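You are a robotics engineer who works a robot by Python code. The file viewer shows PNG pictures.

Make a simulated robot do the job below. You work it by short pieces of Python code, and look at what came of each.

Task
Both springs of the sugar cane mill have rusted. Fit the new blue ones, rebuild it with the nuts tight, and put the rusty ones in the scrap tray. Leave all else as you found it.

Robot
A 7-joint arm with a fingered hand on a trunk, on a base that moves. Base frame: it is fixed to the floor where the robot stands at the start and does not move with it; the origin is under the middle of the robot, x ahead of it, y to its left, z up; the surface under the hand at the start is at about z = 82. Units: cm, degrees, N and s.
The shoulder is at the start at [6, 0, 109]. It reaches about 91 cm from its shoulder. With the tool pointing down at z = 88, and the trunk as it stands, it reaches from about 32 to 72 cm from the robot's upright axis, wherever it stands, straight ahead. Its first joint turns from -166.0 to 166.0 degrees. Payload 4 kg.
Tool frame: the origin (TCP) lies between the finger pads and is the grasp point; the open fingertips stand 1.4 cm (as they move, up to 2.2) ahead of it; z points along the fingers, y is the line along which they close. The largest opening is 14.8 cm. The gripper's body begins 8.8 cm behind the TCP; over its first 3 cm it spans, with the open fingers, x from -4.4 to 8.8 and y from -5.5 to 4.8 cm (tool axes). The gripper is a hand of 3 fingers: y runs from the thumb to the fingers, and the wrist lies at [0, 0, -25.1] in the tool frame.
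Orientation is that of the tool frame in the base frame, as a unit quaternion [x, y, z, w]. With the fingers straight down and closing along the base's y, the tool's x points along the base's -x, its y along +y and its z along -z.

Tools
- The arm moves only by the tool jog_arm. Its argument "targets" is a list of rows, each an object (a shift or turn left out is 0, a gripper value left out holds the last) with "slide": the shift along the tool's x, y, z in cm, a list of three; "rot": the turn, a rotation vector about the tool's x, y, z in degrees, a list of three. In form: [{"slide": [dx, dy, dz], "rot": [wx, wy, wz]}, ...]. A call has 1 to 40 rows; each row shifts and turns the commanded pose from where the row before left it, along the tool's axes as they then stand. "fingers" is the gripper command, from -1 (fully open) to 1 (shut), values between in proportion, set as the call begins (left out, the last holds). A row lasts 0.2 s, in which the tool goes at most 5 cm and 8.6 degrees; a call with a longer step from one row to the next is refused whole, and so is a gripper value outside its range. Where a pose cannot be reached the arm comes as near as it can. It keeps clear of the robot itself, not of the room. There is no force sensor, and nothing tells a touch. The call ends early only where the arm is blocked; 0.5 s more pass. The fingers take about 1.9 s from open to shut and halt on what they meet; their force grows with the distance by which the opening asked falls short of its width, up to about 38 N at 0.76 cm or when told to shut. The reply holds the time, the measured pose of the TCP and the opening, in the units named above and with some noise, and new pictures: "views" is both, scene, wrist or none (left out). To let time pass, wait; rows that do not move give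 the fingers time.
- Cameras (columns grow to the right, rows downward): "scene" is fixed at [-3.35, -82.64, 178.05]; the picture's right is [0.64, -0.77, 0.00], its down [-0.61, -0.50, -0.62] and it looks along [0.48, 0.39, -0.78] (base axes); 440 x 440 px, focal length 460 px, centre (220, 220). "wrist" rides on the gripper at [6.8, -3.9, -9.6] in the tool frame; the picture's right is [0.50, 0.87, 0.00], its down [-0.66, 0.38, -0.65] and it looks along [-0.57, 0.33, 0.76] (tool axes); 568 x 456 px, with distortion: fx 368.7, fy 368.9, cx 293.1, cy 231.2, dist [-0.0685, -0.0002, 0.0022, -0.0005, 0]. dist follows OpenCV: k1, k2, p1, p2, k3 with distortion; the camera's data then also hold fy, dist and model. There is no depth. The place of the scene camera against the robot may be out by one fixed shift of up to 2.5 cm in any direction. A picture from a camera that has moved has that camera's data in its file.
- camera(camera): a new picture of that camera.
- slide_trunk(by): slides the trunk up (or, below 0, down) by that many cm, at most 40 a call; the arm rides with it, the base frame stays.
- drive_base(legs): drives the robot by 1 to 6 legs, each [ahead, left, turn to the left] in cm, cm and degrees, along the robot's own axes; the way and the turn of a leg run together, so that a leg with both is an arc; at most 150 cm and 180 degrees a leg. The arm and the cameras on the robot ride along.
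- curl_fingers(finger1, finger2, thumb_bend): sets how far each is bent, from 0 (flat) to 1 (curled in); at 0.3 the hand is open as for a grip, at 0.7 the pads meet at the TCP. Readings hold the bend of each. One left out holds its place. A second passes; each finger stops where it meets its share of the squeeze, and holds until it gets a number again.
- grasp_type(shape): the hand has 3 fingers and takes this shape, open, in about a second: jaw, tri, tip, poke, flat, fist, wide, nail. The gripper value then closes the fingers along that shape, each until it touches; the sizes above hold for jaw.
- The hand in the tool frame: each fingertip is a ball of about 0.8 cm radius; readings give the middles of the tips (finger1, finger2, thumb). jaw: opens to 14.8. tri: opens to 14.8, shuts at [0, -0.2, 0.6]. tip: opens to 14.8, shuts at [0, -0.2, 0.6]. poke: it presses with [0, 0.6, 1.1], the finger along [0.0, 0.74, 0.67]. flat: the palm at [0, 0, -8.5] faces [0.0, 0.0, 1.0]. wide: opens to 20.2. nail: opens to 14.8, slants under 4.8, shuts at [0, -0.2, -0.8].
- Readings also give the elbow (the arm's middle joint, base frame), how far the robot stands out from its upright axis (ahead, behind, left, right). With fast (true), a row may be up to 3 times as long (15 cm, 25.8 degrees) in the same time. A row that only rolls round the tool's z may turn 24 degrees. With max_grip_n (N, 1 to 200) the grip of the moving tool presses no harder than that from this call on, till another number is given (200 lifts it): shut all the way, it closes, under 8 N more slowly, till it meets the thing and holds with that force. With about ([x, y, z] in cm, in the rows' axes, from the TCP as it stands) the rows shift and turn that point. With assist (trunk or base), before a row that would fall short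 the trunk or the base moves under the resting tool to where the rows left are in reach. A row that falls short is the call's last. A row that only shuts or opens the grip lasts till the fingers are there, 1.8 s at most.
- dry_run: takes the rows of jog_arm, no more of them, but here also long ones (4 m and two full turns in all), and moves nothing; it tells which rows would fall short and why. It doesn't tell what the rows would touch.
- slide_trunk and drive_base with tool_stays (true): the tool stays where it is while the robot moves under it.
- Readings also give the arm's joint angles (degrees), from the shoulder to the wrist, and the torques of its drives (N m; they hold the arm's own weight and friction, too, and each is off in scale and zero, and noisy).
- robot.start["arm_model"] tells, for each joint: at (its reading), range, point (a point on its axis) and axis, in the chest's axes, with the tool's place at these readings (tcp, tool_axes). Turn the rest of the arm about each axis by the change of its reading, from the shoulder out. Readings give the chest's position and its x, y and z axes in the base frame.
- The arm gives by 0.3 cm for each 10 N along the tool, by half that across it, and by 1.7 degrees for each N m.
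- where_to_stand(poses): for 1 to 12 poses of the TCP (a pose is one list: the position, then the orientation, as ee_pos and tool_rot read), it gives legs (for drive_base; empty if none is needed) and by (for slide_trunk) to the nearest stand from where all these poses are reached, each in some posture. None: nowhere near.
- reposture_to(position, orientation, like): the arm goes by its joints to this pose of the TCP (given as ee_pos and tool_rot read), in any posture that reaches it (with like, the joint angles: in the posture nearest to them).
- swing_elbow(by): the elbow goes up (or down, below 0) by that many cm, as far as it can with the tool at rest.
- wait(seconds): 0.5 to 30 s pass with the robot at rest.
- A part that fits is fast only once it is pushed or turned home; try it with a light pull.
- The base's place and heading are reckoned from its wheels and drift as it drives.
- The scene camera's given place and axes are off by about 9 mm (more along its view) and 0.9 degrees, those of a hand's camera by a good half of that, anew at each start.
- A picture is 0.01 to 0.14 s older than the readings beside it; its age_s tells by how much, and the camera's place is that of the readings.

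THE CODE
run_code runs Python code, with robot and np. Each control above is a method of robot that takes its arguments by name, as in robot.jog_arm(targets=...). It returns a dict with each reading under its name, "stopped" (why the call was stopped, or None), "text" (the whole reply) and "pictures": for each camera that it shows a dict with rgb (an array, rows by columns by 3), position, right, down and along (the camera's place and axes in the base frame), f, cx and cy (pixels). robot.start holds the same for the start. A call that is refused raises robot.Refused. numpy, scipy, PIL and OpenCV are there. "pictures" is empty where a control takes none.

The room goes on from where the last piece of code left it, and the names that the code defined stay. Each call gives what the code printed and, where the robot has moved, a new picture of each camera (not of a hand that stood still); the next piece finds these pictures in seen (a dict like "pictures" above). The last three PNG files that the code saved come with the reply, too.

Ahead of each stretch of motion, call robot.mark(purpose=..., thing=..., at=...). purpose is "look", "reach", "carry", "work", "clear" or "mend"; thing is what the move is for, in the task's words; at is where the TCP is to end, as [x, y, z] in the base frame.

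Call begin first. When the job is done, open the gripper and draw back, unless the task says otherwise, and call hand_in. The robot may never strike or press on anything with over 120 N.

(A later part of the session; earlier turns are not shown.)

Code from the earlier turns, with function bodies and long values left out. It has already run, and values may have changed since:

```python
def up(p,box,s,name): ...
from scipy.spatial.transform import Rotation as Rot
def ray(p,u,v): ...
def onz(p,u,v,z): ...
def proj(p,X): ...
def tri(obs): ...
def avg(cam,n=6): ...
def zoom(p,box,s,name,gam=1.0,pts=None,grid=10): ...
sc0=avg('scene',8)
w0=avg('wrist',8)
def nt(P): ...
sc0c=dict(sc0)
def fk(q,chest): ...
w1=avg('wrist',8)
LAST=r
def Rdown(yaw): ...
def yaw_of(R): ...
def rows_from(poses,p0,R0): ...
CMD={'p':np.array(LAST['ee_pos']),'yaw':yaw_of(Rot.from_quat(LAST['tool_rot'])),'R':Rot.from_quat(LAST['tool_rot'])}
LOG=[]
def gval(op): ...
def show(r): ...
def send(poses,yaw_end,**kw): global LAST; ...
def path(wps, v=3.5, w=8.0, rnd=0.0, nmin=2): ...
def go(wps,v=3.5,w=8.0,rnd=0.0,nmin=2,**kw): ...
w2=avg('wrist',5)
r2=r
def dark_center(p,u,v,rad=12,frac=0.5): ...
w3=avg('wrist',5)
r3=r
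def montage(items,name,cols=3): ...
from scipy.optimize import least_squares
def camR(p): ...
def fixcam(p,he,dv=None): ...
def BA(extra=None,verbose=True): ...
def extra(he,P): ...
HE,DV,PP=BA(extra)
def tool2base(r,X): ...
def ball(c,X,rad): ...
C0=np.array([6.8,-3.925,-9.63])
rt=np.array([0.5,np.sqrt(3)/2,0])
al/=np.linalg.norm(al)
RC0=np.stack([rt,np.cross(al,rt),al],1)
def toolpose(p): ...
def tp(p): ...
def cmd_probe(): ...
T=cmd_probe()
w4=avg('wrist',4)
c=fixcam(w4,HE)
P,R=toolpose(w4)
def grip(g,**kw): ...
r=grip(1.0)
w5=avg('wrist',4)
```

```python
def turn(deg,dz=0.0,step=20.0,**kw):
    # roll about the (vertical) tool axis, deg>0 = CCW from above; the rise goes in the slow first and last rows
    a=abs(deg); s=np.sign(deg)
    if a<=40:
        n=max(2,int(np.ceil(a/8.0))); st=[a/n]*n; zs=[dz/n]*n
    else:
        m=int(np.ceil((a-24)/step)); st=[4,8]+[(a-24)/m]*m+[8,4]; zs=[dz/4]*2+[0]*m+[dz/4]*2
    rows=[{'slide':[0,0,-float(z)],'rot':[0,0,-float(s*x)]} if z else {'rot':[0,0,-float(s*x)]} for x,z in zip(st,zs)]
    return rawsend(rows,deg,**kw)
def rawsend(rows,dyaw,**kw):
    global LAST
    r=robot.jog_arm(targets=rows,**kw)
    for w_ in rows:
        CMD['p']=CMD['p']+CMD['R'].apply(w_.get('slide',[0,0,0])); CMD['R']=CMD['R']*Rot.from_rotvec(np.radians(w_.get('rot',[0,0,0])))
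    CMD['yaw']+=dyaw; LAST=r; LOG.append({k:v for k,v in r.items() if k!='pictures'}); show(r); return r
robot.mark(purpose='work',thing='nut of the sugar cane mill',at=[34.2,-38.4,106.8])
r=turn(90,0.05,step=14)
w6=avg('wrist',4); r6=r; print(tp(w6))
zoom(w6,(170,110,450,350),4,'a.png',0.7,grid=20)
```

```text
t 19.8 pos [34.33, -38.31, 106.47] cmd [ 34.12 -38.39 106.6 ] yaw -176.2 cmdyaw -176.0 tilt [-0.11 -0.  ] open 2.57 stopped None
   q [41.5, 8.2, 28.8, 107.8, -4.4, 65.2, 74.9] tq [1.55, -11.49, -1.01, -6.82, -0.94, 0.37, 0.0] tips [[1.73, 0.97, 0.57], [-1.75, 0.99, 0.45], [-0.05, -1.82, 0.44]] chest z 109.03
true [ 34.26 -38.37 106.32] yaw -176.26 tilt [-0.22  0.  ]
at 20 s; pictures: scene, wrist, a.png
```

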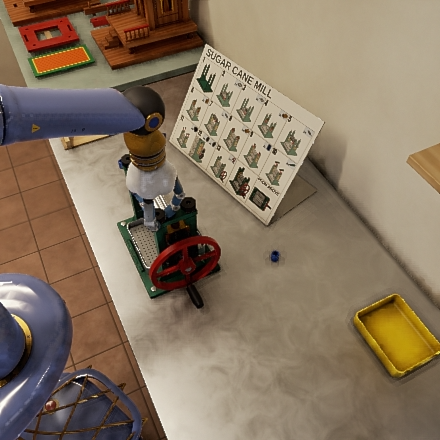

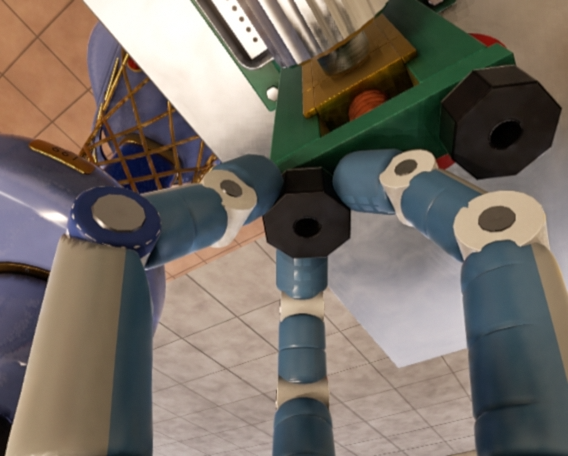

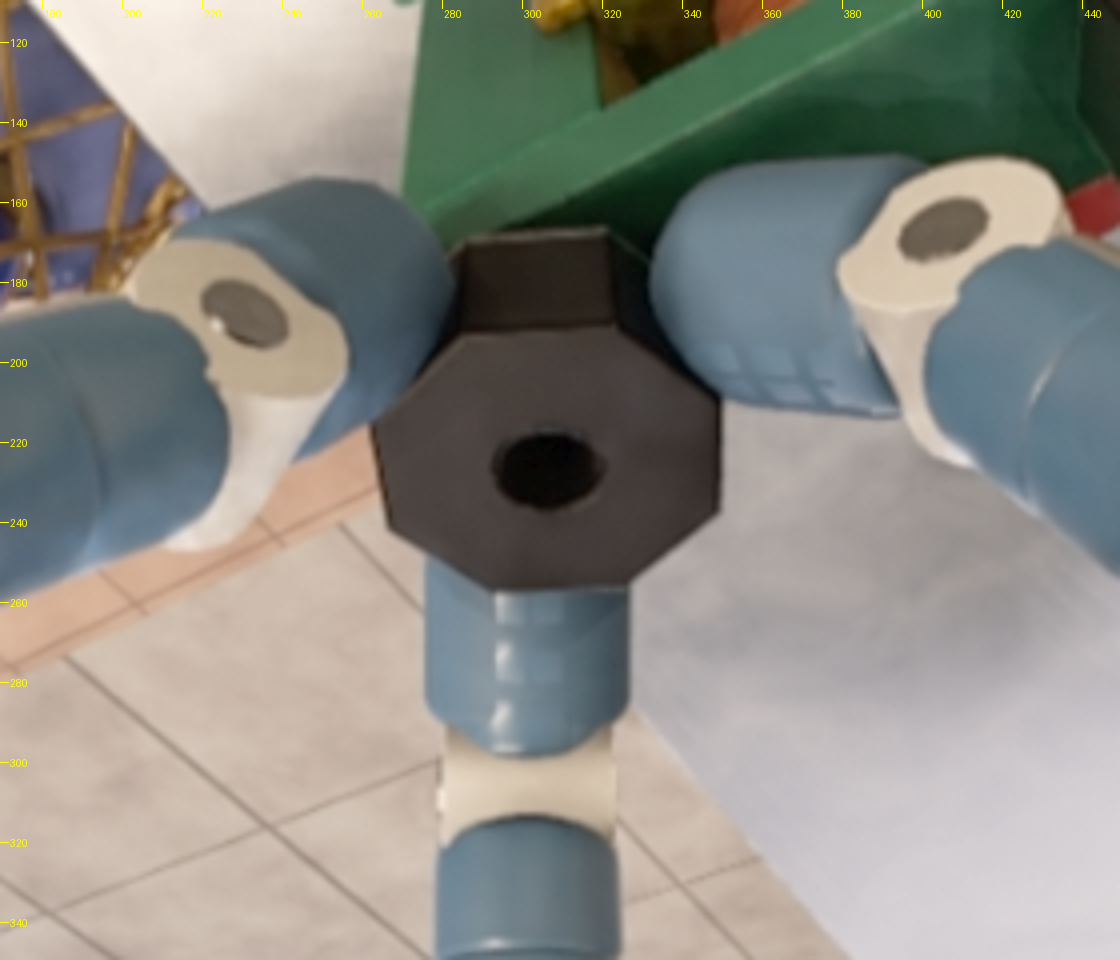

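```python
r=turn(238,0.2,step=18)
w7=avg('wrist',4); r7=r; print(tp(w7))
zoom(w7,(170,110,450,350),4,'a.png',0.6,grid=20)
```

```text
t 23.3 pos [34.21, -38.51, 106.53] cmd [ 34.12 -38.39 106.8 ] yaw 61.7 cmdyaw 62.0 tilt [-0.26 -0.02] open 2.57 stopped None
   q [71.1, 14.3, 63.9, 107.7, -14.0, 66.7, -154.2] tq [-2.35, -8.66, 3.83, -6.84, 1.03, 0.55, -0.05] tips [[1.71, 0.94, 0.52], [-1.75, 0.99, 0.45], [-0.05, -1.82, 0.44]] chest z 108.84
true [ 34.33 -38.72 106.59] yaw 61.64 tilt [-0.24  0.05]
at 23 s; pictures: scene, wrist, a.png
```

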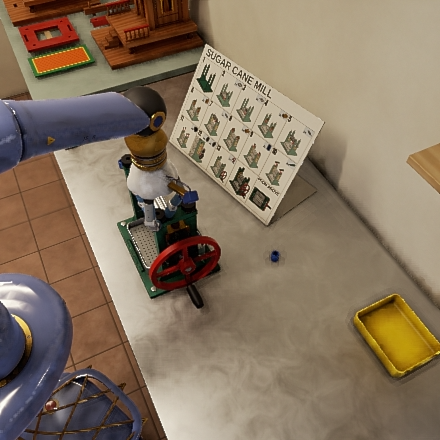

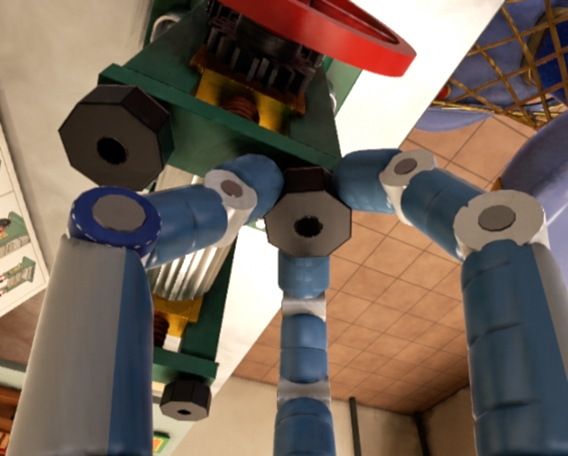

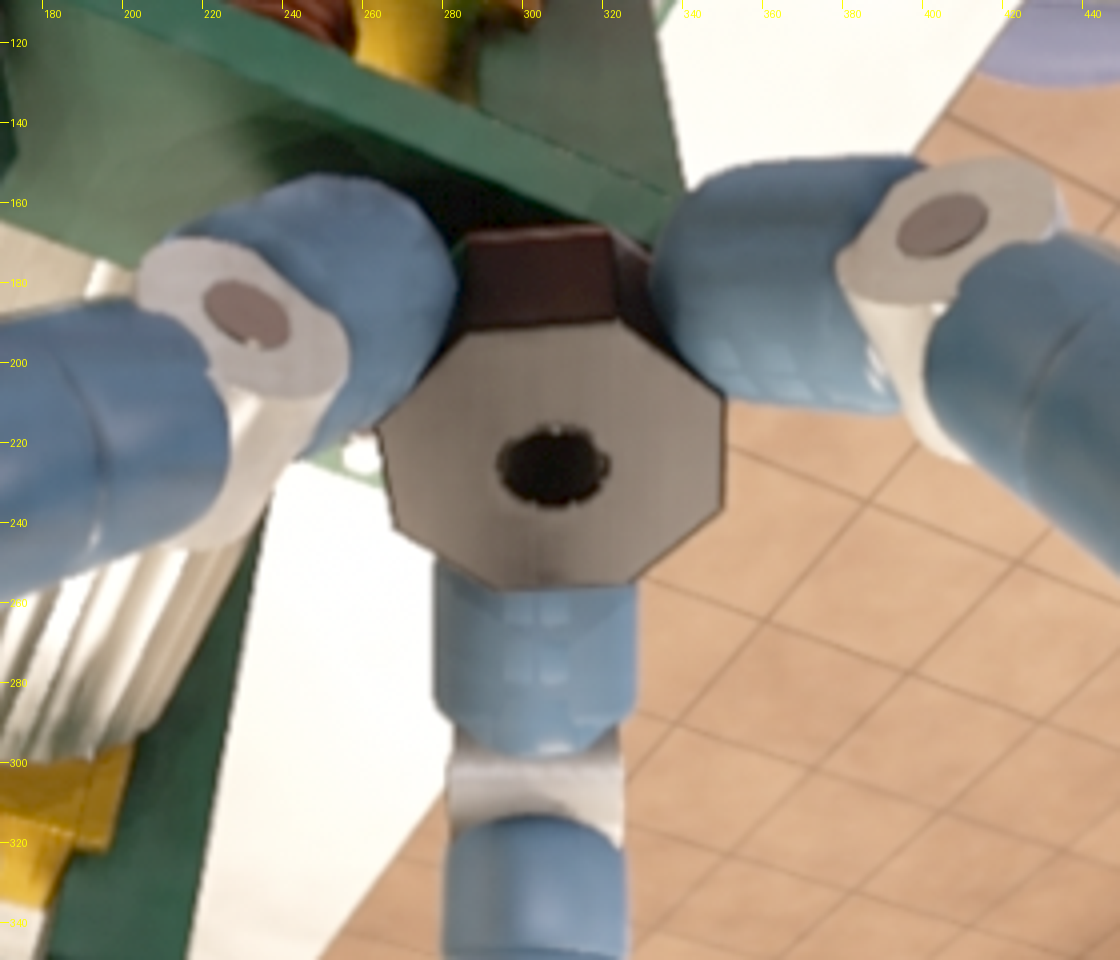

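```python
from scipy.ndimage import gaussian_filter, map_coordinates
NR=1.567
def edgefit(p,model,x0,its=(5,3,2,1.5),sig=0.7,prior=None,ret=False):
    # model(x)-> (N,2,3) short 3-D segments ; finds the strongest edge across each and fits x
    img=gaussian_filter(np.sqrt(p['rgb'].astype(float)),(sig,sig,0)); x=np.array(x0,float)
    for rng in its:
        Sg=model(x); a=proj(p,Sg[:,0]);b=proj(p,Sg[:,1]); m=(a+b)/2; t=b-a; t/=np.linalg.norm(t,axis=1)[:,None]; n=np.stack([-t[:,1],t[:,0]],1)
        s=np.arange(-rng-.5,rng+.51,.25); prof=0
        for o in (-1,0,1):
            Q=m[:,None]+s[None,:,None]*n[:,None]+o*t[:,None]
            prof=prof+np.stack([map_coordinates(img[...,k],[Q[...,1],Q[...,0]],order=1,mode='nearest') for k in range(3)],-1)/3
        g=np.linalg.norm(prof[:,4:]-prof[:,:-4],axis=-1); ss=s[2:-2]; k=g.argmax(1); E=m+ss[k][:,None]*n
        wt=np.clip(g.max(1)/0.8,0,1)*(k>0)*(k<len(ss)-1)*(m[:,0]>3)*(m[:,0]<p['rgb'].shape[1]-3)*(m[:,1]>3)*(m[:,1]<p['rgb'].shape[0]-3)
        def f(y):
            r_=wt*((proj(p,model(y).mean(1))-E)*n).sum(1)
            return np.r_[r_,(y-np.array(x0))/np.array(prior)] if prior is not None else r_
        so=least_squares(f,x,loss='soft_l1',f_scale=0.4); x=so.x
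    return (x,np.median(np.abs(so.fun[:len(wt)][wt>0])),E[wt>0.3]) if ret else x
def octa(cx,cy,z,th,rad=NR,k=5):
    V=np.array([[cx+rad*np.cos(np.radians(th+45*i)),cy+rad*np.sin(np.radians(th+45*i)),z] for i in range(9)])
    return np.array([[V[i]+(V[i+1]-V[i])*(u-.05),V[i]+(V[i+1]-V[i])*(u+.05)] for i in range(8) for u in np.linspace(.2,.8,k)])
def fitnut(c,uv,z):
    X=onz(c,*uv,z); best=None
    for th in range(0,45,9):
        x,e,E=edgefit(c,lambda x:octa(*x),[X[0],X[1],z,th],prior=[1,1,1,100],ret=True); sc=e/len(E)
        if best is None or sc<best[0]: best=(sc,x,e,E)
    x=best[1]; x[3]%=45; return x,proj(c,x[:3])[0],best[2],best[3]
for nm,w_,L in (('w3',w3,[(312.8,165.8),(213,21)]),('w4',w4,[(308,221),(173,45)]),('w5',w5,[(308,224),(173,49)]),('w6',w6,[(306.5,226.5),(506,134)]),('w7',w7,[(308,226),(111,150),(186,407)])):
    c=fixcam(w_,HE)
    for uv in L:
        x,u,e,E=fitnut(c,uv,106.33); print(nm,x,u,round(e,2),len(E))
```

```text
w3 [ 34.23 -38.42 106.52  21.09] [313.27 167.08] 0.19 39
w3 [ 40.23 -41.14 106.71  21.41] [213.45  21.08] 0.05 21
w4 [ 34.2  -38.57 106.57  21.39] [308.16 222.12] 0.27 38
w4 [ 40.18 -41.26 106.64  21.16] [173.12  45.24] 0.11 24
w5 [ 34.18 -38.56 106.4   21.31] [308.12 225.23] 0.19 37
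w5 [ 40.18 -41.26 106.51  21.23] [172.54  49.66] 0.09 29
w6 [ 34.16 -38.47 106.35  16.47] [306.69 227.04] 0.24 37
w6 [ 40.22 -41.12 106.36  21.01] [505.48 133.79] 0.28 40
w7 [ 34.26 -38.66 106.7   28.37] [307.97 226.8 ] 0.18 36
w7 [ 40.3  -41.26 106.47  20.79] [110.99 149.93] 0.19 33
w7 [ 40.99 -23.49 106.6   20.02] [184.3  411.29] 0.22 40
at 23 s; pictures: none, as the robot has not moved
```

```python
r=go([(*CMD['p'][:2],CMD['p'][2]+0.35,CMD['yaw'])],v=0.3)
w8=avg('wrist',4); r8=r; print(tp(w8))
c=fixcam(w8,HE)
for uv in [(308,226),(111,148),(186,405)]:
    x,u,e,E=fitnut(c,uv,106.5); print(x,u,round(e,2),len(E))
```

```text
t 24.3 pos [34.22, -38.51, 106.58] cmd [ 34.12 -38.39 107.15] yaw 61.8 cmdyaw 62.0 tilt [-0.41  0.02] open 2.51 stopped None
   q [71.0, 14.4, 63.8, 107.5, -14.0, 67.1, -154.3] tq [-2.01, -10.43, 3.77, -9.52, 0.67, 0.32, -0.01] tips [[1.7, 1.09, 0.47], [-1.75, 0.99, 0.45], [-0.05, -1.82, 0.44]] chest z 108.83
true [ 34.24 -38.52 106.57] yaw 61.71 tilt [-0.44  0.12]
[ 34.16 -38.44 106.61  28.89] [308.37 225.97] 0.16 36
[ 40.19 -41.07 106.4   20.98] [111.85 149.12] 0.16 35
[ 40.95 -23.2  106.49  23.04] [183.82 410.36] 0.25 38
at 24 s; pictures: scene, wrist
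```

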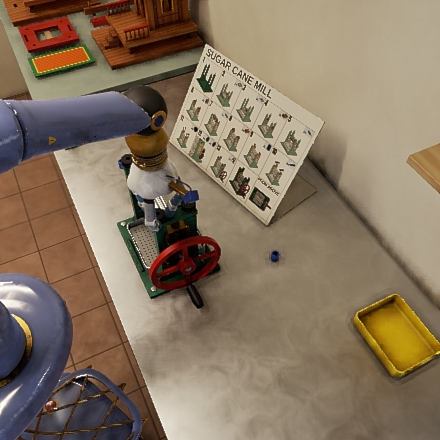

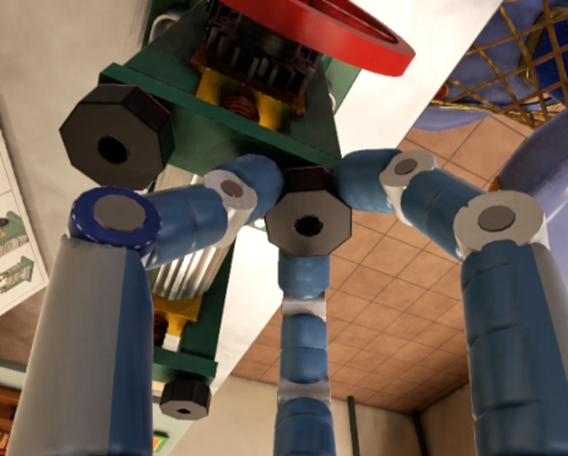

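```python
def roll_rows(deg,dz=0.0,step=20.0):
    a=abs(deg); s=np.sign(deg)
    if a<=40:
        n=max(2,int(np.ceil(a/8.0))); st=[a/n]*n; zs=[dz/n]*n
    else:
        m=int(np.ceil((a-24)/step)); st=[4,8]+[(a-24)/m]*m+[8,4]; zs=[dz/4]*2+[0]*m+[dz/4]*2
    return [{'slide':[0,0,-float(z)],'rot':[0,0,-float(s*x)]} if z else {'rot':[0,0,-float(s*x)]} for x,z in zip(st,zs)]
Z=[{'slide':[0,0,0]}]
r=rawsend(Z+roll_rows(-322,-0.35,23),-322,fingers=gval(4.3))
w9=avg('wrist',3); print(tp(w9)); c=fixcam(w9,HE)
for uv in [(308,222),(173,45)]:
    x,u,e,E=fitnut(c,uv,106.5); print(x,u,round(e,2),len(E))
```

```text
t 29.1 pos [34.13, -38.37, 106.9] cmd [ 34.12 -38.39 106.8 ] yaw 99.8 cmdyaw -260.0 tilt [-0.16 -0.01] open 4.41 stopped None
   q [35.5, 7.7, 22.0, 107.1, -3.2, 66.0, 157.6] tq [-0.65, -9.24, 0.56, -5.87, -0.19, -0.13, 0.01] tips [[2.59, 1.44, 0.63], [-2.57, 1.55, 0.57], [0.03, -2.88, 0.58]] chest z 108.79
true [ 34.17 -38.5  106.89] yaw 99.91 tilt [-0.34 -0.07]
[ 34.14 -38.49 106.64  29.54] [306.46 219.1 ] 0.16 38
[ 40.48 -40.52 106.59  42.01] [170.52  44.01] 0.1 8
at 29 s; pictures: scene, wrist
```

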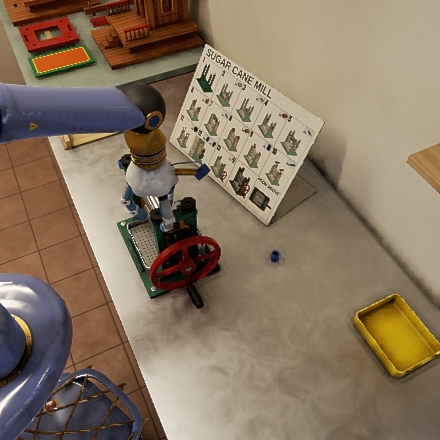

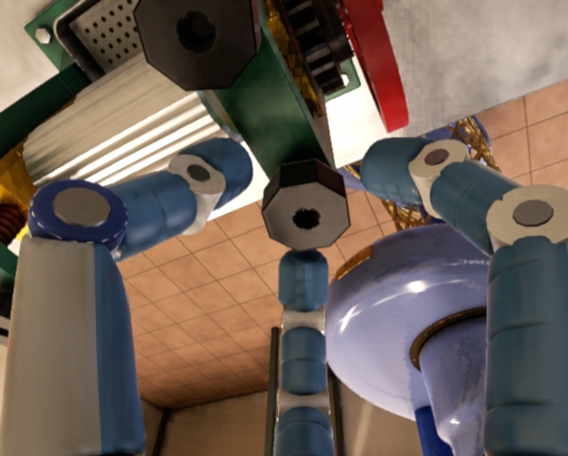

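```python
x,u,e,E=fitnut(c,(196,32),106.5); print(x,u,round(e,2),len(E))
montage([(w4,(300,195),70,4.2,.5),(w9,(300,195),70,4.2,.5),(w6,(300,195),70,4.2,.5),(w8,(300,195),70,4.2,.5)],'a.png',2)
```

```text
[ 40.13 -41.17 106.6   21.26] [195.68  32.  ] 0.07 25
at 29 s; pictures: t.png, a.png
```

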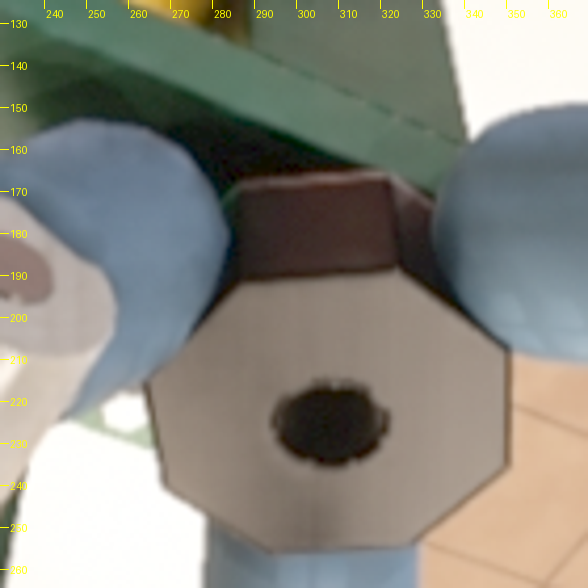

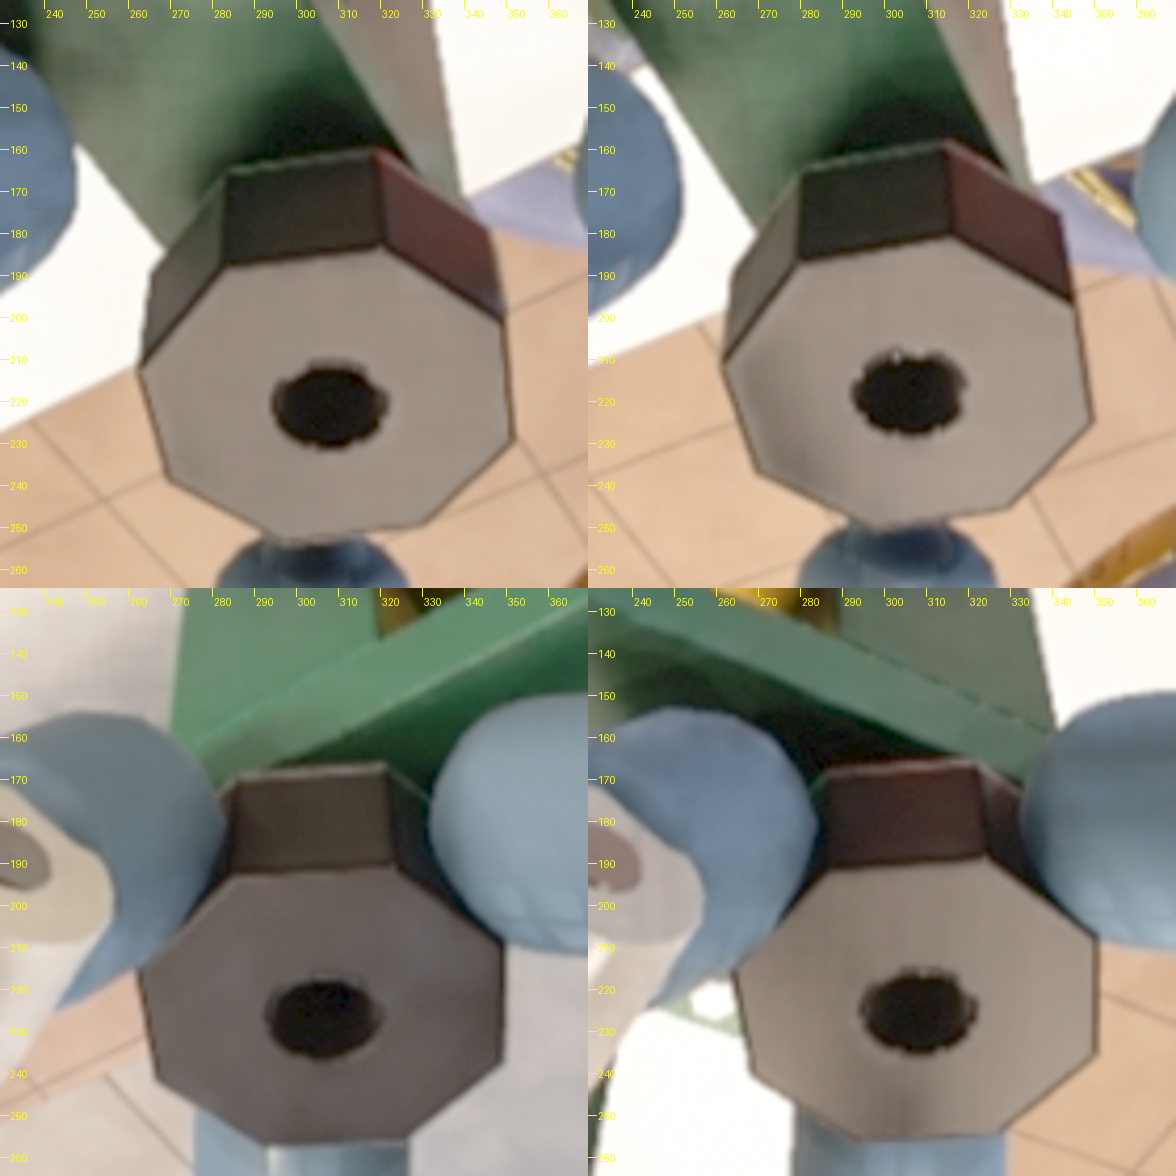

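```python
def look(n=3,others=()):
    w=avg('wrist',n); c=fixcam(w,HE); P,R=toolpose(w); print(tp(w))
    x,u,e,E=fitnut(c,(307,224),P[2]-0.05); print('  held/near nut',x,'px',u,'err %.2f n %d'%(e,len(E)),'rel',x[:3]-P,'ang-yaw %.1f'%((x[3]-yaw_of(R))%45))
    for k in others:
        x2,u,e,E=fitnut(c,proj(c,PP[k])[0],106.45); print('  ',k,x2,'px',u,'err %.2f n %d'%(e,len(E)))
    return w
rows=[{'slide':[0,0,0.12]}]+Z+roll_rows(330,0.2,20)+[{'slide':[0,0,-0.15]}]
r=rawsend(rows,330,fingers=1.0)
w10=look(3,'D')
```

```text
t 33.8 pos [34.24, -38.59, 106.82] cmd [ 34.12 -38.39 107.03] yaw 70.0 cmdyaw 70.0 tilt [-0.2   0.28] open 2.74 stopped None
   q [72.5, 14.9, 65.8, 107.2, -14.5, 67.5, -161.8] tq [-1.17, -9.85, 3.69, -8.46, 0.59, -0.19, -0.09] tips [[1.71, 0.88, 0.54], [-1.81, 0.98, 0.51], [0.02, -1.74, 0.41]] chest z 108.9
true [ 34.17 -38.64 106.65] yaw 69.95 tilt [-0.22  0.19]
  held/near nut [ 34.11 -38.57 106.6   36.1 ] px [307.38 224.19] err 0.20 n 31 rel [-0.06  0.07 -0.05] ang-yaw 11.2
   D [ 40.13 -41.16 106.33  21.14] px [120.72 122.  ] err 0.27 n 40
at 34 s; pictures: scene, wrist
```

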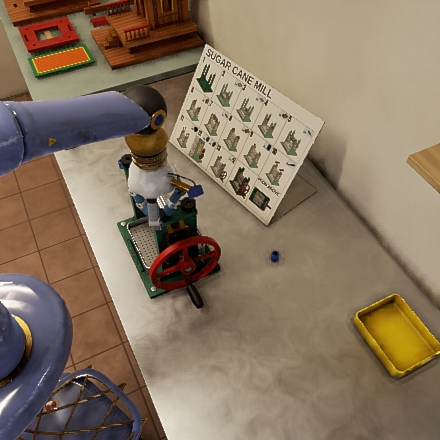

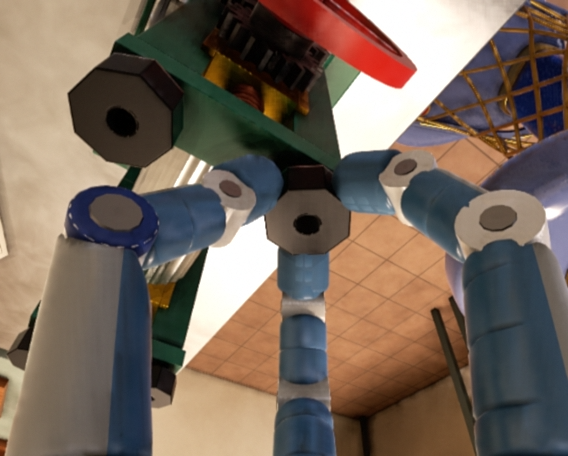

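```python
r=rawsend(Z+roll_rows(-328,-0.2,23),-328,fingers=gval(4.3))
w11=look(4,'D')
montage([(w4,(250,130),130,2.3,.5),(w9,(250,130),130,2.3,.5),(w11,(250,130),130,2.3,.5),(w10,(250,130),130,2.3,.5)],'a.png',2)
```

```text
t 38.9 pos [34.08, -38.35, 106.76] cmd [ 34.12 -38.39 106.83] yaw 102.0 cmdyaw -258.0 tilt [-0.03  0.32] open 4.42 stopped None
   q [39.4, 7.8, 26.0, 107.5, -3.5, 65.7, 155.7] tq [-0.5, -9.36, 0.16, -5.83, -0.06, 0.0, -0.06] tips [[2.62, 1.48, 0.57], [-2.54, 1.37, 0.62], [-0.02, -2.83, 0.47]] chest z 108.98
true [ 34.04 -38.52 106.63] yaw 102.06 tilt [-0.06  0.21]
  held/near nut [ 34.07 -38.54 106.59  35.31] px [306.   221.66] err 0.25 n 40 rel [ 0.03 -0.02 -0.04] ang-yaw 23.2
   D [ 40.07 -41.22 106.46  21.06] px [201.96  25.77] err 0.10 n 25
at 39 s; pictures: scene, wrist, t.png, a.png
```

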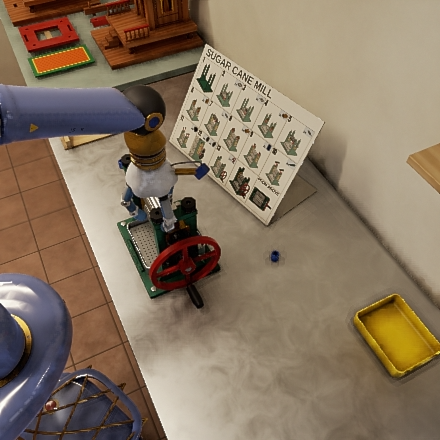

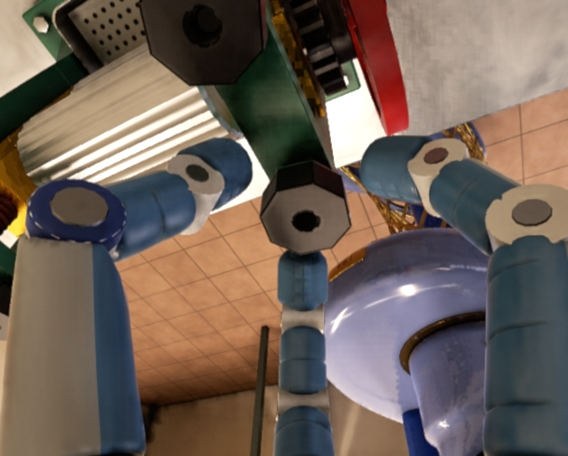

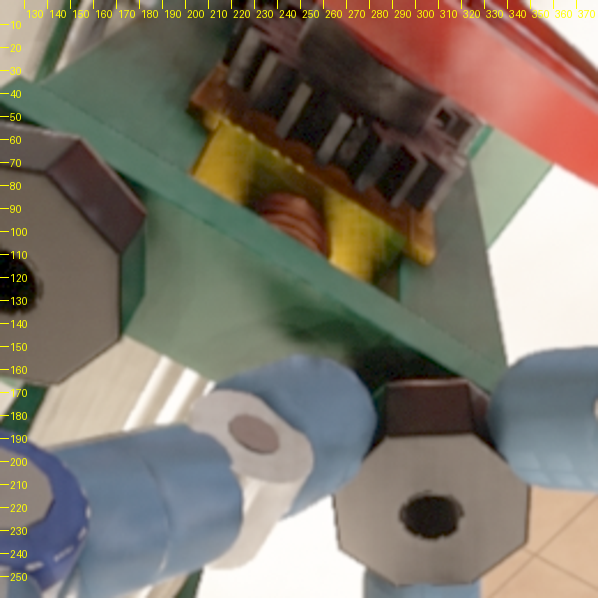

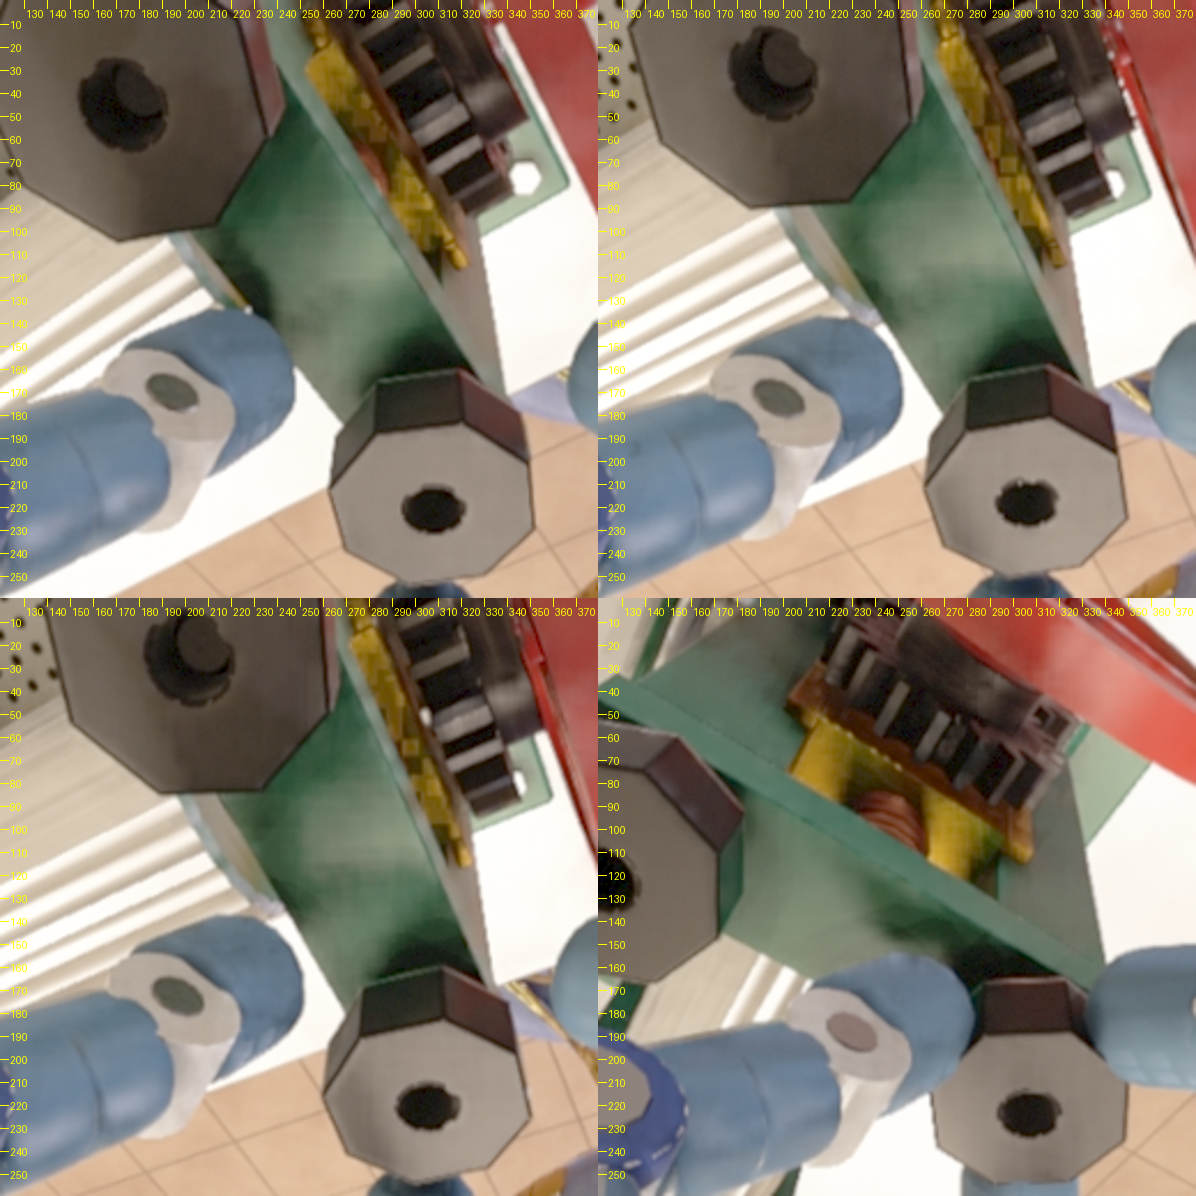

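```python
def circ(X,rad,n=20): return np.array([X+rad*np.array([np.cos(t),np.sin(t),0]) for t in np.linspace(0,2*np.pi,n,endpoint=False)])
c=fixcam(w4,HE); x,u,e,E=fitnut(c,(173,45),106.5)
for nm,d in (('a.png',0.7),('b.png',1.0)):
    zoom(w4,(140,10,210,80),10,nm,0.4,pts=np.r_[proj(c,circ(x[:3],0.42)),proj(c,circ(x[:3]-[0,0,d],0.3))])
```

```text
at 39 s; pictures: a.png, b.png
```

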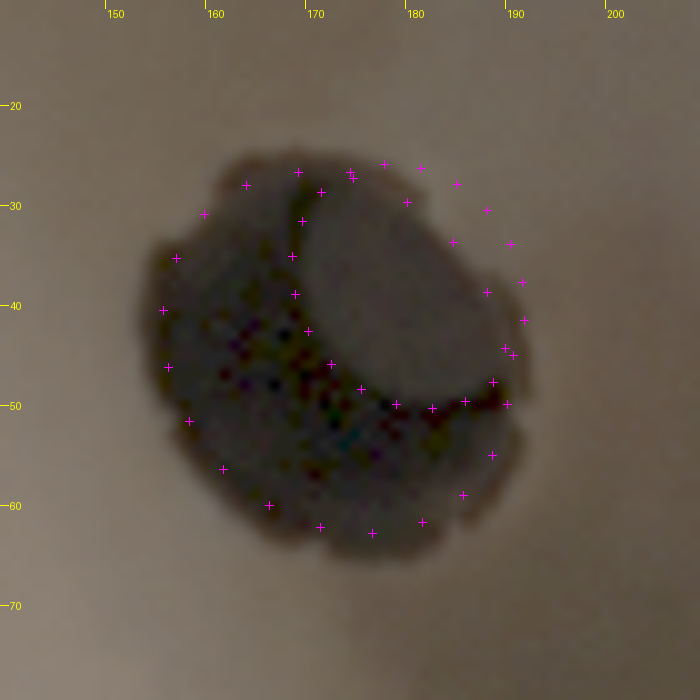

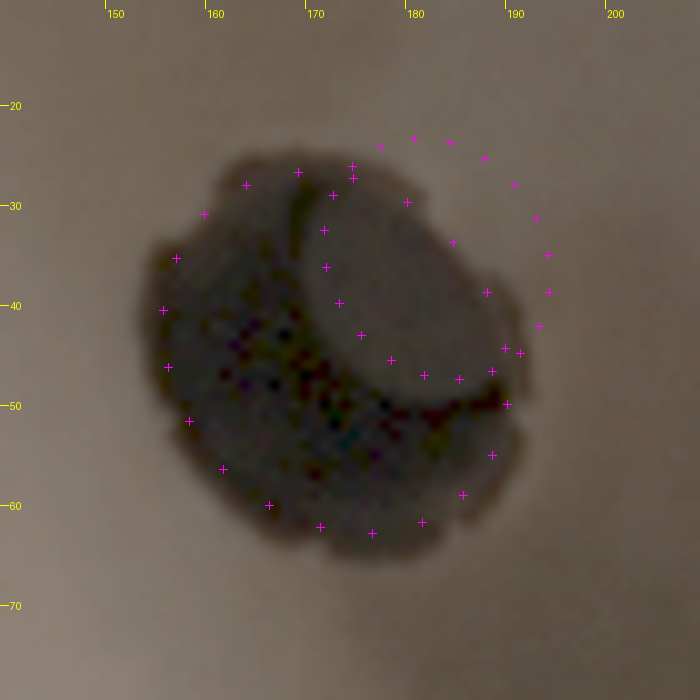

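```python
rows=Z+roll_rows(332,0.2,22)+[{'slide':[0,0,-0.2]}]
r=rawsend(rows,332,fingers=1.0)
w12=look(3,'D')
```

```text
t 44.1 pos [34.13, -38.32, 106.83] cmd [ 34.12 -38.39 107.23] yaw 74.1 cmdyaw 74.0 tilt [-0.5  -0.09] open 2.76 stopped None
   q [72.7, 14.7, 66.1, 107.4, -14.6, 67.6, -165.9] tq [-0.47, -10.26, 3.27, -10.35, 0.12, -0.94, -0.09] tips [[1.62, 0.97, 0.48], [-1.68, 1.01, 0.47], [-0.08, -1.91, 0.5]] chest z 109.0
true [ 34.03 -38.5  106.75] yaw 74.12 tilt [-0.34  0.05]
  held/near nut [ 34.12 -38.58 106.77   7.75] px [304.2  221.36] err 0.21 n 35 rel [ 0.09 -0.08  0.03] ang-yaw 23.6
   D [ 40.14 -41.19 106.38  21.42] px [121.05 101.53] err 0.36 n 35
at 44 s; pictures: scene, wrist
```

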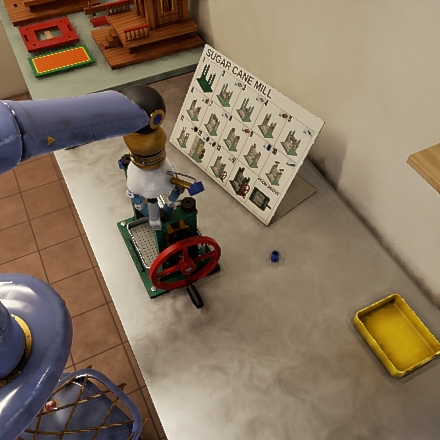

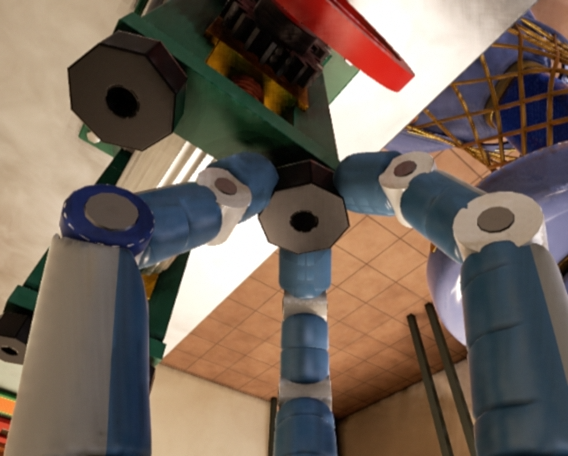

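```python
r=rawsend(Z+roll_rows(-330,-0.35,23),-330,fingers=gval(4.3))
r=rawsend(Z+roll_rows(330,0.2,22)+[{'slide':[0,0,-0.25]}],330,fingers=1.0)
w13=look(3,'D')
```

```text
t 49.2 pos [34.19, -38.45, 106.79] cmd [ 34.12 -38.39 106.88] yaw 104.0 cmdyaw -256.0 tilt [-0.04  0.32] open 4.46 stopped None
   q [39.2, 7.8, 25.8, 107.3, -3.6, 65.8, 153.7] tq [-0.79, -9.55, 0.3, -5.74, -0.06, -0.03, -0.03] tips [[2.6, 1.45, 0.53], [-2.46, 1.52, 0.52], [0.0, -2.87, 0.59]] chest z 108.98
t 54.2 pos [34.22, -38.36, 106.99] cmd [ 34.12 -38.39 107.33] yaw 74.5 cmdyaw 74.0 tilt [-0.23  0.11] open 2.77 stopped None
   q [72.4, 14.7, 65.9, 107.0, -14.6, 67.8, -166.1] tq [0.97, -9.38, 1.51, -8.55, -0.77, 0.36, -0.07] tips [[1.76, 1.13, 0.54], [-1.67, 1.0, 0.4], [0.02, -1.82, 0.43]] chest z 108.99
true [ 34.2  -38.4  106.92] yaw 74.35 tilt [-0.23 -0.08]
  held/near nut [ 34.06 -38.48 106.88  20.38] px [310.76 221.42] err 0.24 n 35 rel [-0.14 -0.08 -0.04] ang-yaw 36.0
   D [ 40.02 -41.22 106.57  21.75] px [131.84  98.76] err 0.19 n 33
at 54 s; pictures: scene, wrist
```

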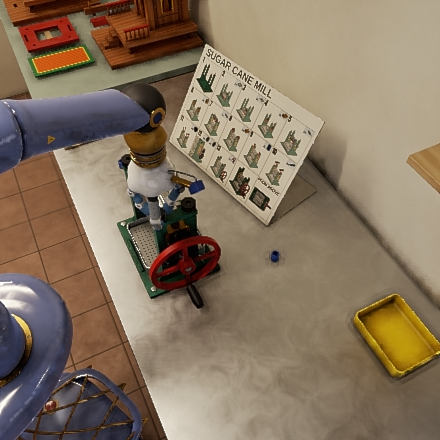

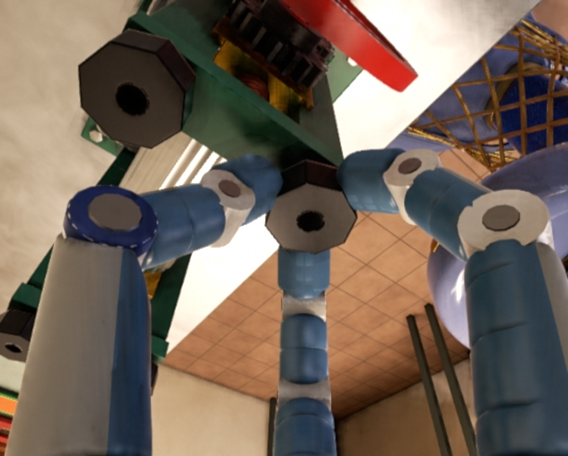

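```python
r=rawsend(Z+roll_rows(-330,-0.35,23),-330,fingers=gval(4.3))
w14a=look(3,'D')
r=rawsend(Z+roll_rows(330,0.2,22)+[{'slide':[0,0,-0.25]}],330,fingers=1.0)
w14=look(3,'D')
```

```text
t 59.3 pos [34.15, -38.48, 106.97] cmd [ 34.12 -38.39 106.98] yaw 103.8 cmdyaw -256.0 tilt [-0.09  0.07] open 4.4 stopped None
   q [35.8, 7.4, 22.0, 107.2, -2.9, 66.1, 153.2] tq [0.12, -10.11, 0.22, -5.71, -0.1, -0.1, -0.03] tips [[2.46, 1.47, 0.56], [-2.56, 1.53, 0.65], [-0.01, -2.83, 0.63]] chest z 108.97
true [ 34.25 -38.45 107.17] yaw 103.79 tilt [-0.04  0.04]
  held/near nut [ 34.32 -38.44 107.09  20.16] px [304.53 220.88] err 0.27 n 40 rel [ 0.07  0.01 -0.07] ang-yaw 6.4
   D [ 40.29 -41.12 106.72  21.  ] px [210.2   20.02] err 0.02 n 24
t 64.2 pos [34.19, -38.43, 107.45] cmd [ 34.12 -38.39 107.43] yaw 74.3 cmdyaw 74.0 tilt [-0.02 -0.16] open 2.77 stopped None
   q [71.8, 13.8, 64.7, 106.6, -13.5, 68.1, -167.2] tq [-1.2, -7.16, 1.8, -6.41, 0.1, -0.18, 0.02] tips [[1.58, 0.83, 0.49], [-1.83, 1.06, 0.49], [0.0, -1.78, 0.38]] chest z 108.95
true [ 34.23 -38.52 107.36] yaw 74.24 tilt [-0.13 -0.03]
  held/near nut [ 34.09 -38.26 107.2   38.05] px [307.87 226.8 ] err 0.24 n 35 rel [-0.14  0.27 -0.16] ang-yaw 8.8
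   D [ 40.17 -41.17 106.39  20.53] px [134.91  95.82] err 0.36 n 34
at 64 s; pictures: scene, wrist
```

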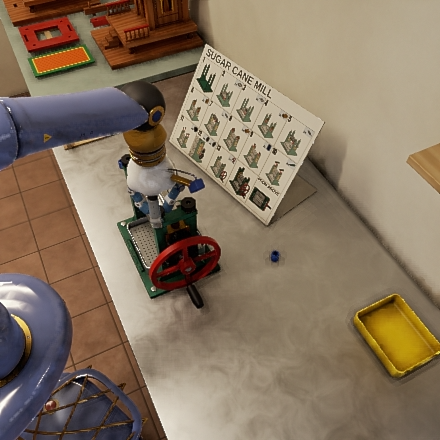

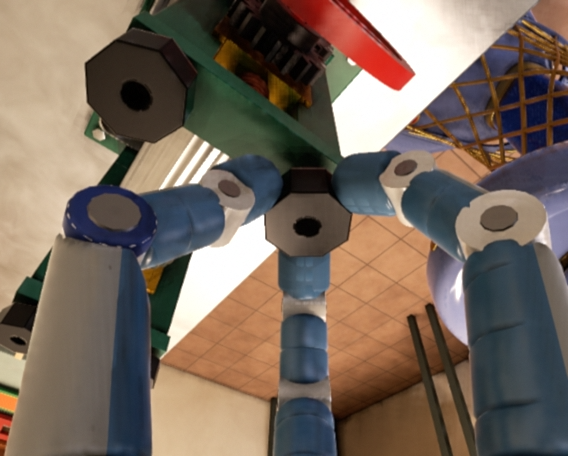

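```python
SO=[('A',127.3,157.8),('B',155.8,148.5),('C',156.8,213.0),('D',187.4,201.7),('bL',122.5,223.0),('cL',116.3,222.8),('bR',153.3,289),('cR',151,296.5)]
def f(x):
    c=fixcam(sc0c,np.zeros(6),x); return np.r_[np.concatenate([(proj(c,PP[n])[0]-[u,v])/0.5 for n,u,v in SO]),x[:3]/1.5,x[3:]/0.9]
s=least_squares(f,np.zeros(6)); SDV=s.x; print(SDV,(s.fun[:16]*.5))
def scam(p):
    q=fixcam(sc0c,np.zeros(6),SDV); q['rgb']=p['rgb']; return q
S=scam(sc0)
nv=PP['B']-PP['A']; nv[2]=0; Nn=nv/np.linalg.norm(nv); Tt=np.array([-Nn[1],Nn[0],0])
def xy(n,t,z=0): return n*Nn+t*Tt+np.array([0,0,z])
for k in PP: print(k,nt(PP[k]))
def onplane(p,u,v,nrm,d):
    o,r_=ray(p,u,v); return o+r_*(d-o@nrm)/(r_@nrm)
nc=nt((PP['A']+PP['B'])/2)[0]
print('hub',nt(onplane(S,188.5,269,Nn,nc)),'handle tip',nt(onplane(S,199.5,305,Nn,nc)),'wheel top',nt(onplane(S,184.5,239,Nn,nc)))
for nm,uv,z in (('spr2',(274.3,258),82),('sheet',(168.5,141),82),('sheet',(267,225),82),('edge',(165,435),82),('tray',(355,314),85),('tray',(397,293),85),('tray',(394,377),85)):
    P=onz(S,*uv,z); print(nm,P,nt(P))
print('spr1',nt(onz(fixcam(w1,HE),356,251.5,84)),'sheet',nt(onz(fixcam(w1,HE),293,290,82)))
# counter edge seen from three hand views
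for nm,w_,uvs in (('w1',w1,[(333,0),(503,306)]),('w2',w2,[(204,0),(188,118),(155,319)]),('w3',w3,[(565,43),(480,84),(130,261)])):
    print(nm,[[round(nt(onz(fixcam(w_,HE),*uv,z))[0],2) for uv in uvs] for z in (81,82,83)])
```

```text
[ 2.02  2.55 -2.35 -0.31  0.05  0.06] [-0.24  0.36  0.03  0.11 -0.1   0.06  0.4  -0.28  0.19  0.15  0.11  0.14  0.2  -0.7  -0.6   0.16]
A [ 46.74  -4.46 106.32]
B [ 53.35  -4.46 106.33]
C [ 46.75 -21.39 106.33]
D [ 53.36 -21.39 106.34]
bL [42.59 -2.4  83.59]
cL [41.25 -1.1  82.95]
bR [ 42.6  -23.41  83.59]
cR [ 41.25 -24.73  82.95]
bB [57.62 -2.4  83.59]
cB [58.91 -1.09 82.95]
hub [ 50.04 -27.33  92.11] handle tip [ 50.04 -32.26  84.26] wheel top [ 50.04 -26.65 102.2 ]
spr2 [ 54.89 -54.49  82.  ] [ 72.17 -27.82  82.  ]
sheet [68.85 -5.83 82.  ] [65.39 22.35 82.  ]
sheet [ 61.98 -47.16  82.  ] [ 75.71 -18.27  82.  ]
edge [  8.92 -61.78  82.  ] [ 33.01 -52.98  82.  ]
tray [ 52.42 -77.26  85.  ] [ 79.05 -49.67  85.  ]
tray [ 62.97 -81.94  85.  ] [ 90.6  -49.71  85.  ]
tray [ 45.22 -90.01  85.  ] [ 77.59 -64.23  85.  ]
spr1 [49.53 18.45 84.  ] sheet [65.38 22.15 82.  ]
w1 [[np.float64(32.91), np.float64(33.29)], [np.float64(32.9), np.float64(33.27)], [np.float64(32.89), np.float64(33.25)]]
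w2 [[np.float64(32.8), np.float64(33.33), np.float64(33.08)], [np.float64(32.97), np.float64(33.48), np.float64(33.24)], [np.float64(33.14), np.float64(33.64), np.float64(33.4)]]
w3 [[np.float64(32.79), np.float64(32.97), np.float64(34.0)], [np.float64(33.33), np.float64(33.51), np.float64(34.51)], [np.float64(33.87), np.float64(34.05), np.float64(35.02)]]
at 64 s; pictures: none, as the robot has not moved
```

```python
SPOT={'C':xy(42,-44),'D':xy(50,-44)}
p=CMD['p'].copy(); d=SPOT['C']
robot.mark(purpose='carry',thing='nut of the sugar cane mill',at=[*map(float,d[:2]),83.5])
m=xy(43,-41)
r=go([(p[0],p[1],p[2]+3.5,66),(m[0],m[1],110,-30),(d[0],d[1],95,-70),(d[0],d[1],84.6,-90)],rnd=2.0,v=3.2,w=8.2)
w15=look(3)
zoom(w15,(170,110,450,350),4,'a.png',0.7,grid=20)
```

```text
t 69.4 pos [20.65, -57.12, 84.41] cmd [ 20.77 -57.17  84.6 ] yaw -90.0 cmdyaw -90.0 tilt [ 0.   -0.16] open 1.08 stopped None
   q [69.6, 31.0, 22.0, 123.7, -23.5, 29.1, -30.0] tq [-0.07, -13.21, 0.84, -3.39, -0.12, 0.04, 0.02] tips [[1.53, -1.65, -0.42], [0.93, 1.86, -0.63], [0.01, -1.07, 0.21]] chest z 108.95
true [ 20.71 -57.26  84.3 ] yaw -89.93 tilt [-0.03 -0.2 ]
  held/near nut [ 21.05 -57.63  83.74  13.98] px [308.51 223.65] err 0.17 n 16 rel [ 0.34 -0.37 -0.57] ang-yaw 13.9
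at 69 s; pictures: scene, wrist, a.png
```

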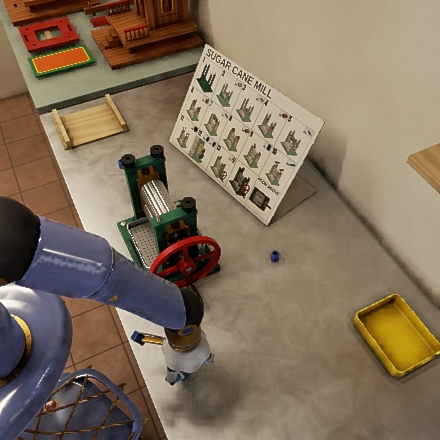

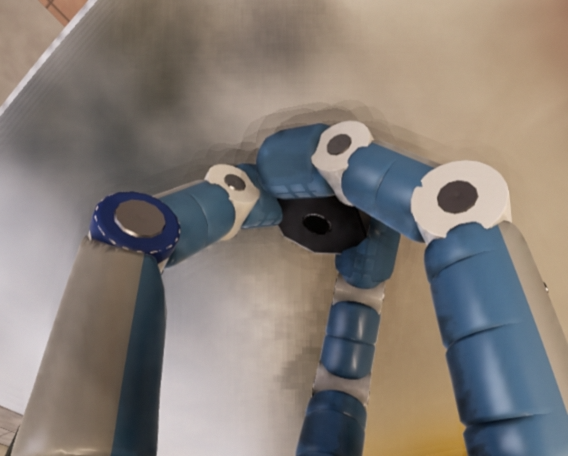

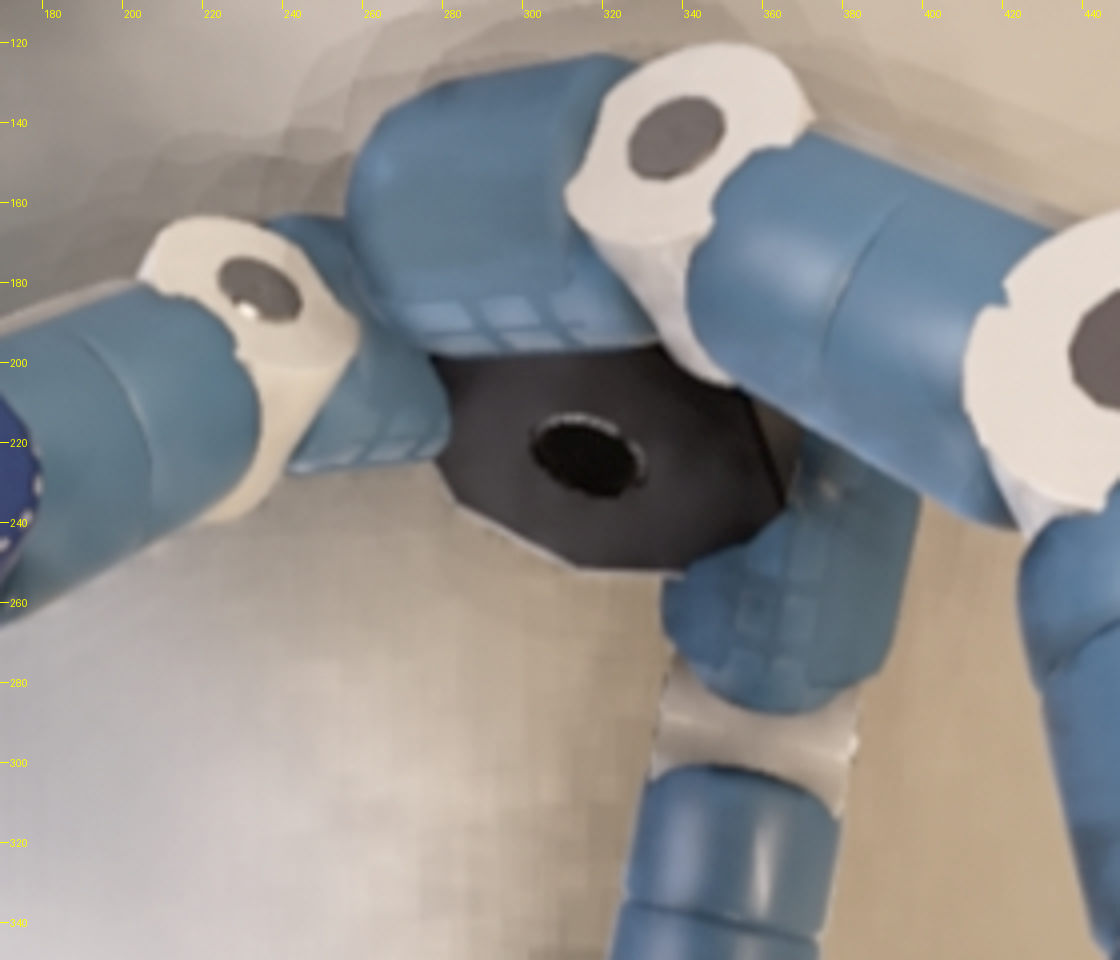

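```python
c=fixcam(w15,HE)
def oct_tilt(x,z=0):
    V=np.array([[NR*np.cos(np.radians(45*i)),NR*np.sin(np.radians(45*i)),z] for i in range(8)])
    return Rot.from_rotvec(np.radians([x[4],x[5],0])).apply(Rot.from_euler('z',x[3],degrees=True).apply(V))+x[:3]
obs=np.array([(284,235.5),(313,251.5),(365.5,235),(355.5,208)]); best=[]
for th in range(0,45,15):
  for tx in (-20,20):
    for ty in (-20,20):
        def f(x):
            U=proj(c,oct_tilt(x)); return np.r_[np.concatenate([U[np.linalg.norm(U-o,axis=1).argmin()]-o for o in obs]),proj(c,x[:3])[0]-[316.3,223.5]]
        s=least_squares(f,np.r_[onz(c,316.3,223.5,84),th,tx,ty]); best.append((s.cost,s.x))
best.sort(key=lambda b:b[0])
for cst,x in best[:4]: print(round(cst,2),x,'lowest',oct_tilt(x,-1.4)[:,2].min())
```

```text
0.58 [ 20.73 -56.68  84.88  27.78  17.59  -9.16] lowest 83.04289705201339
0.58 [ 20.73 -56.68  84.88  27.78  17.59  -9.16] lowest 83.04289716125825
0.58 [ 20.73 -56.68  84.88  27.78  17.59  -9.16] lowest 83.04289710517105
0.58 [ 20.73 -56.68  84.88  27.78  17.59  -9.16] lowest 83.04289706203072
at 69 s; pictures: none, as the robot has not moved
```

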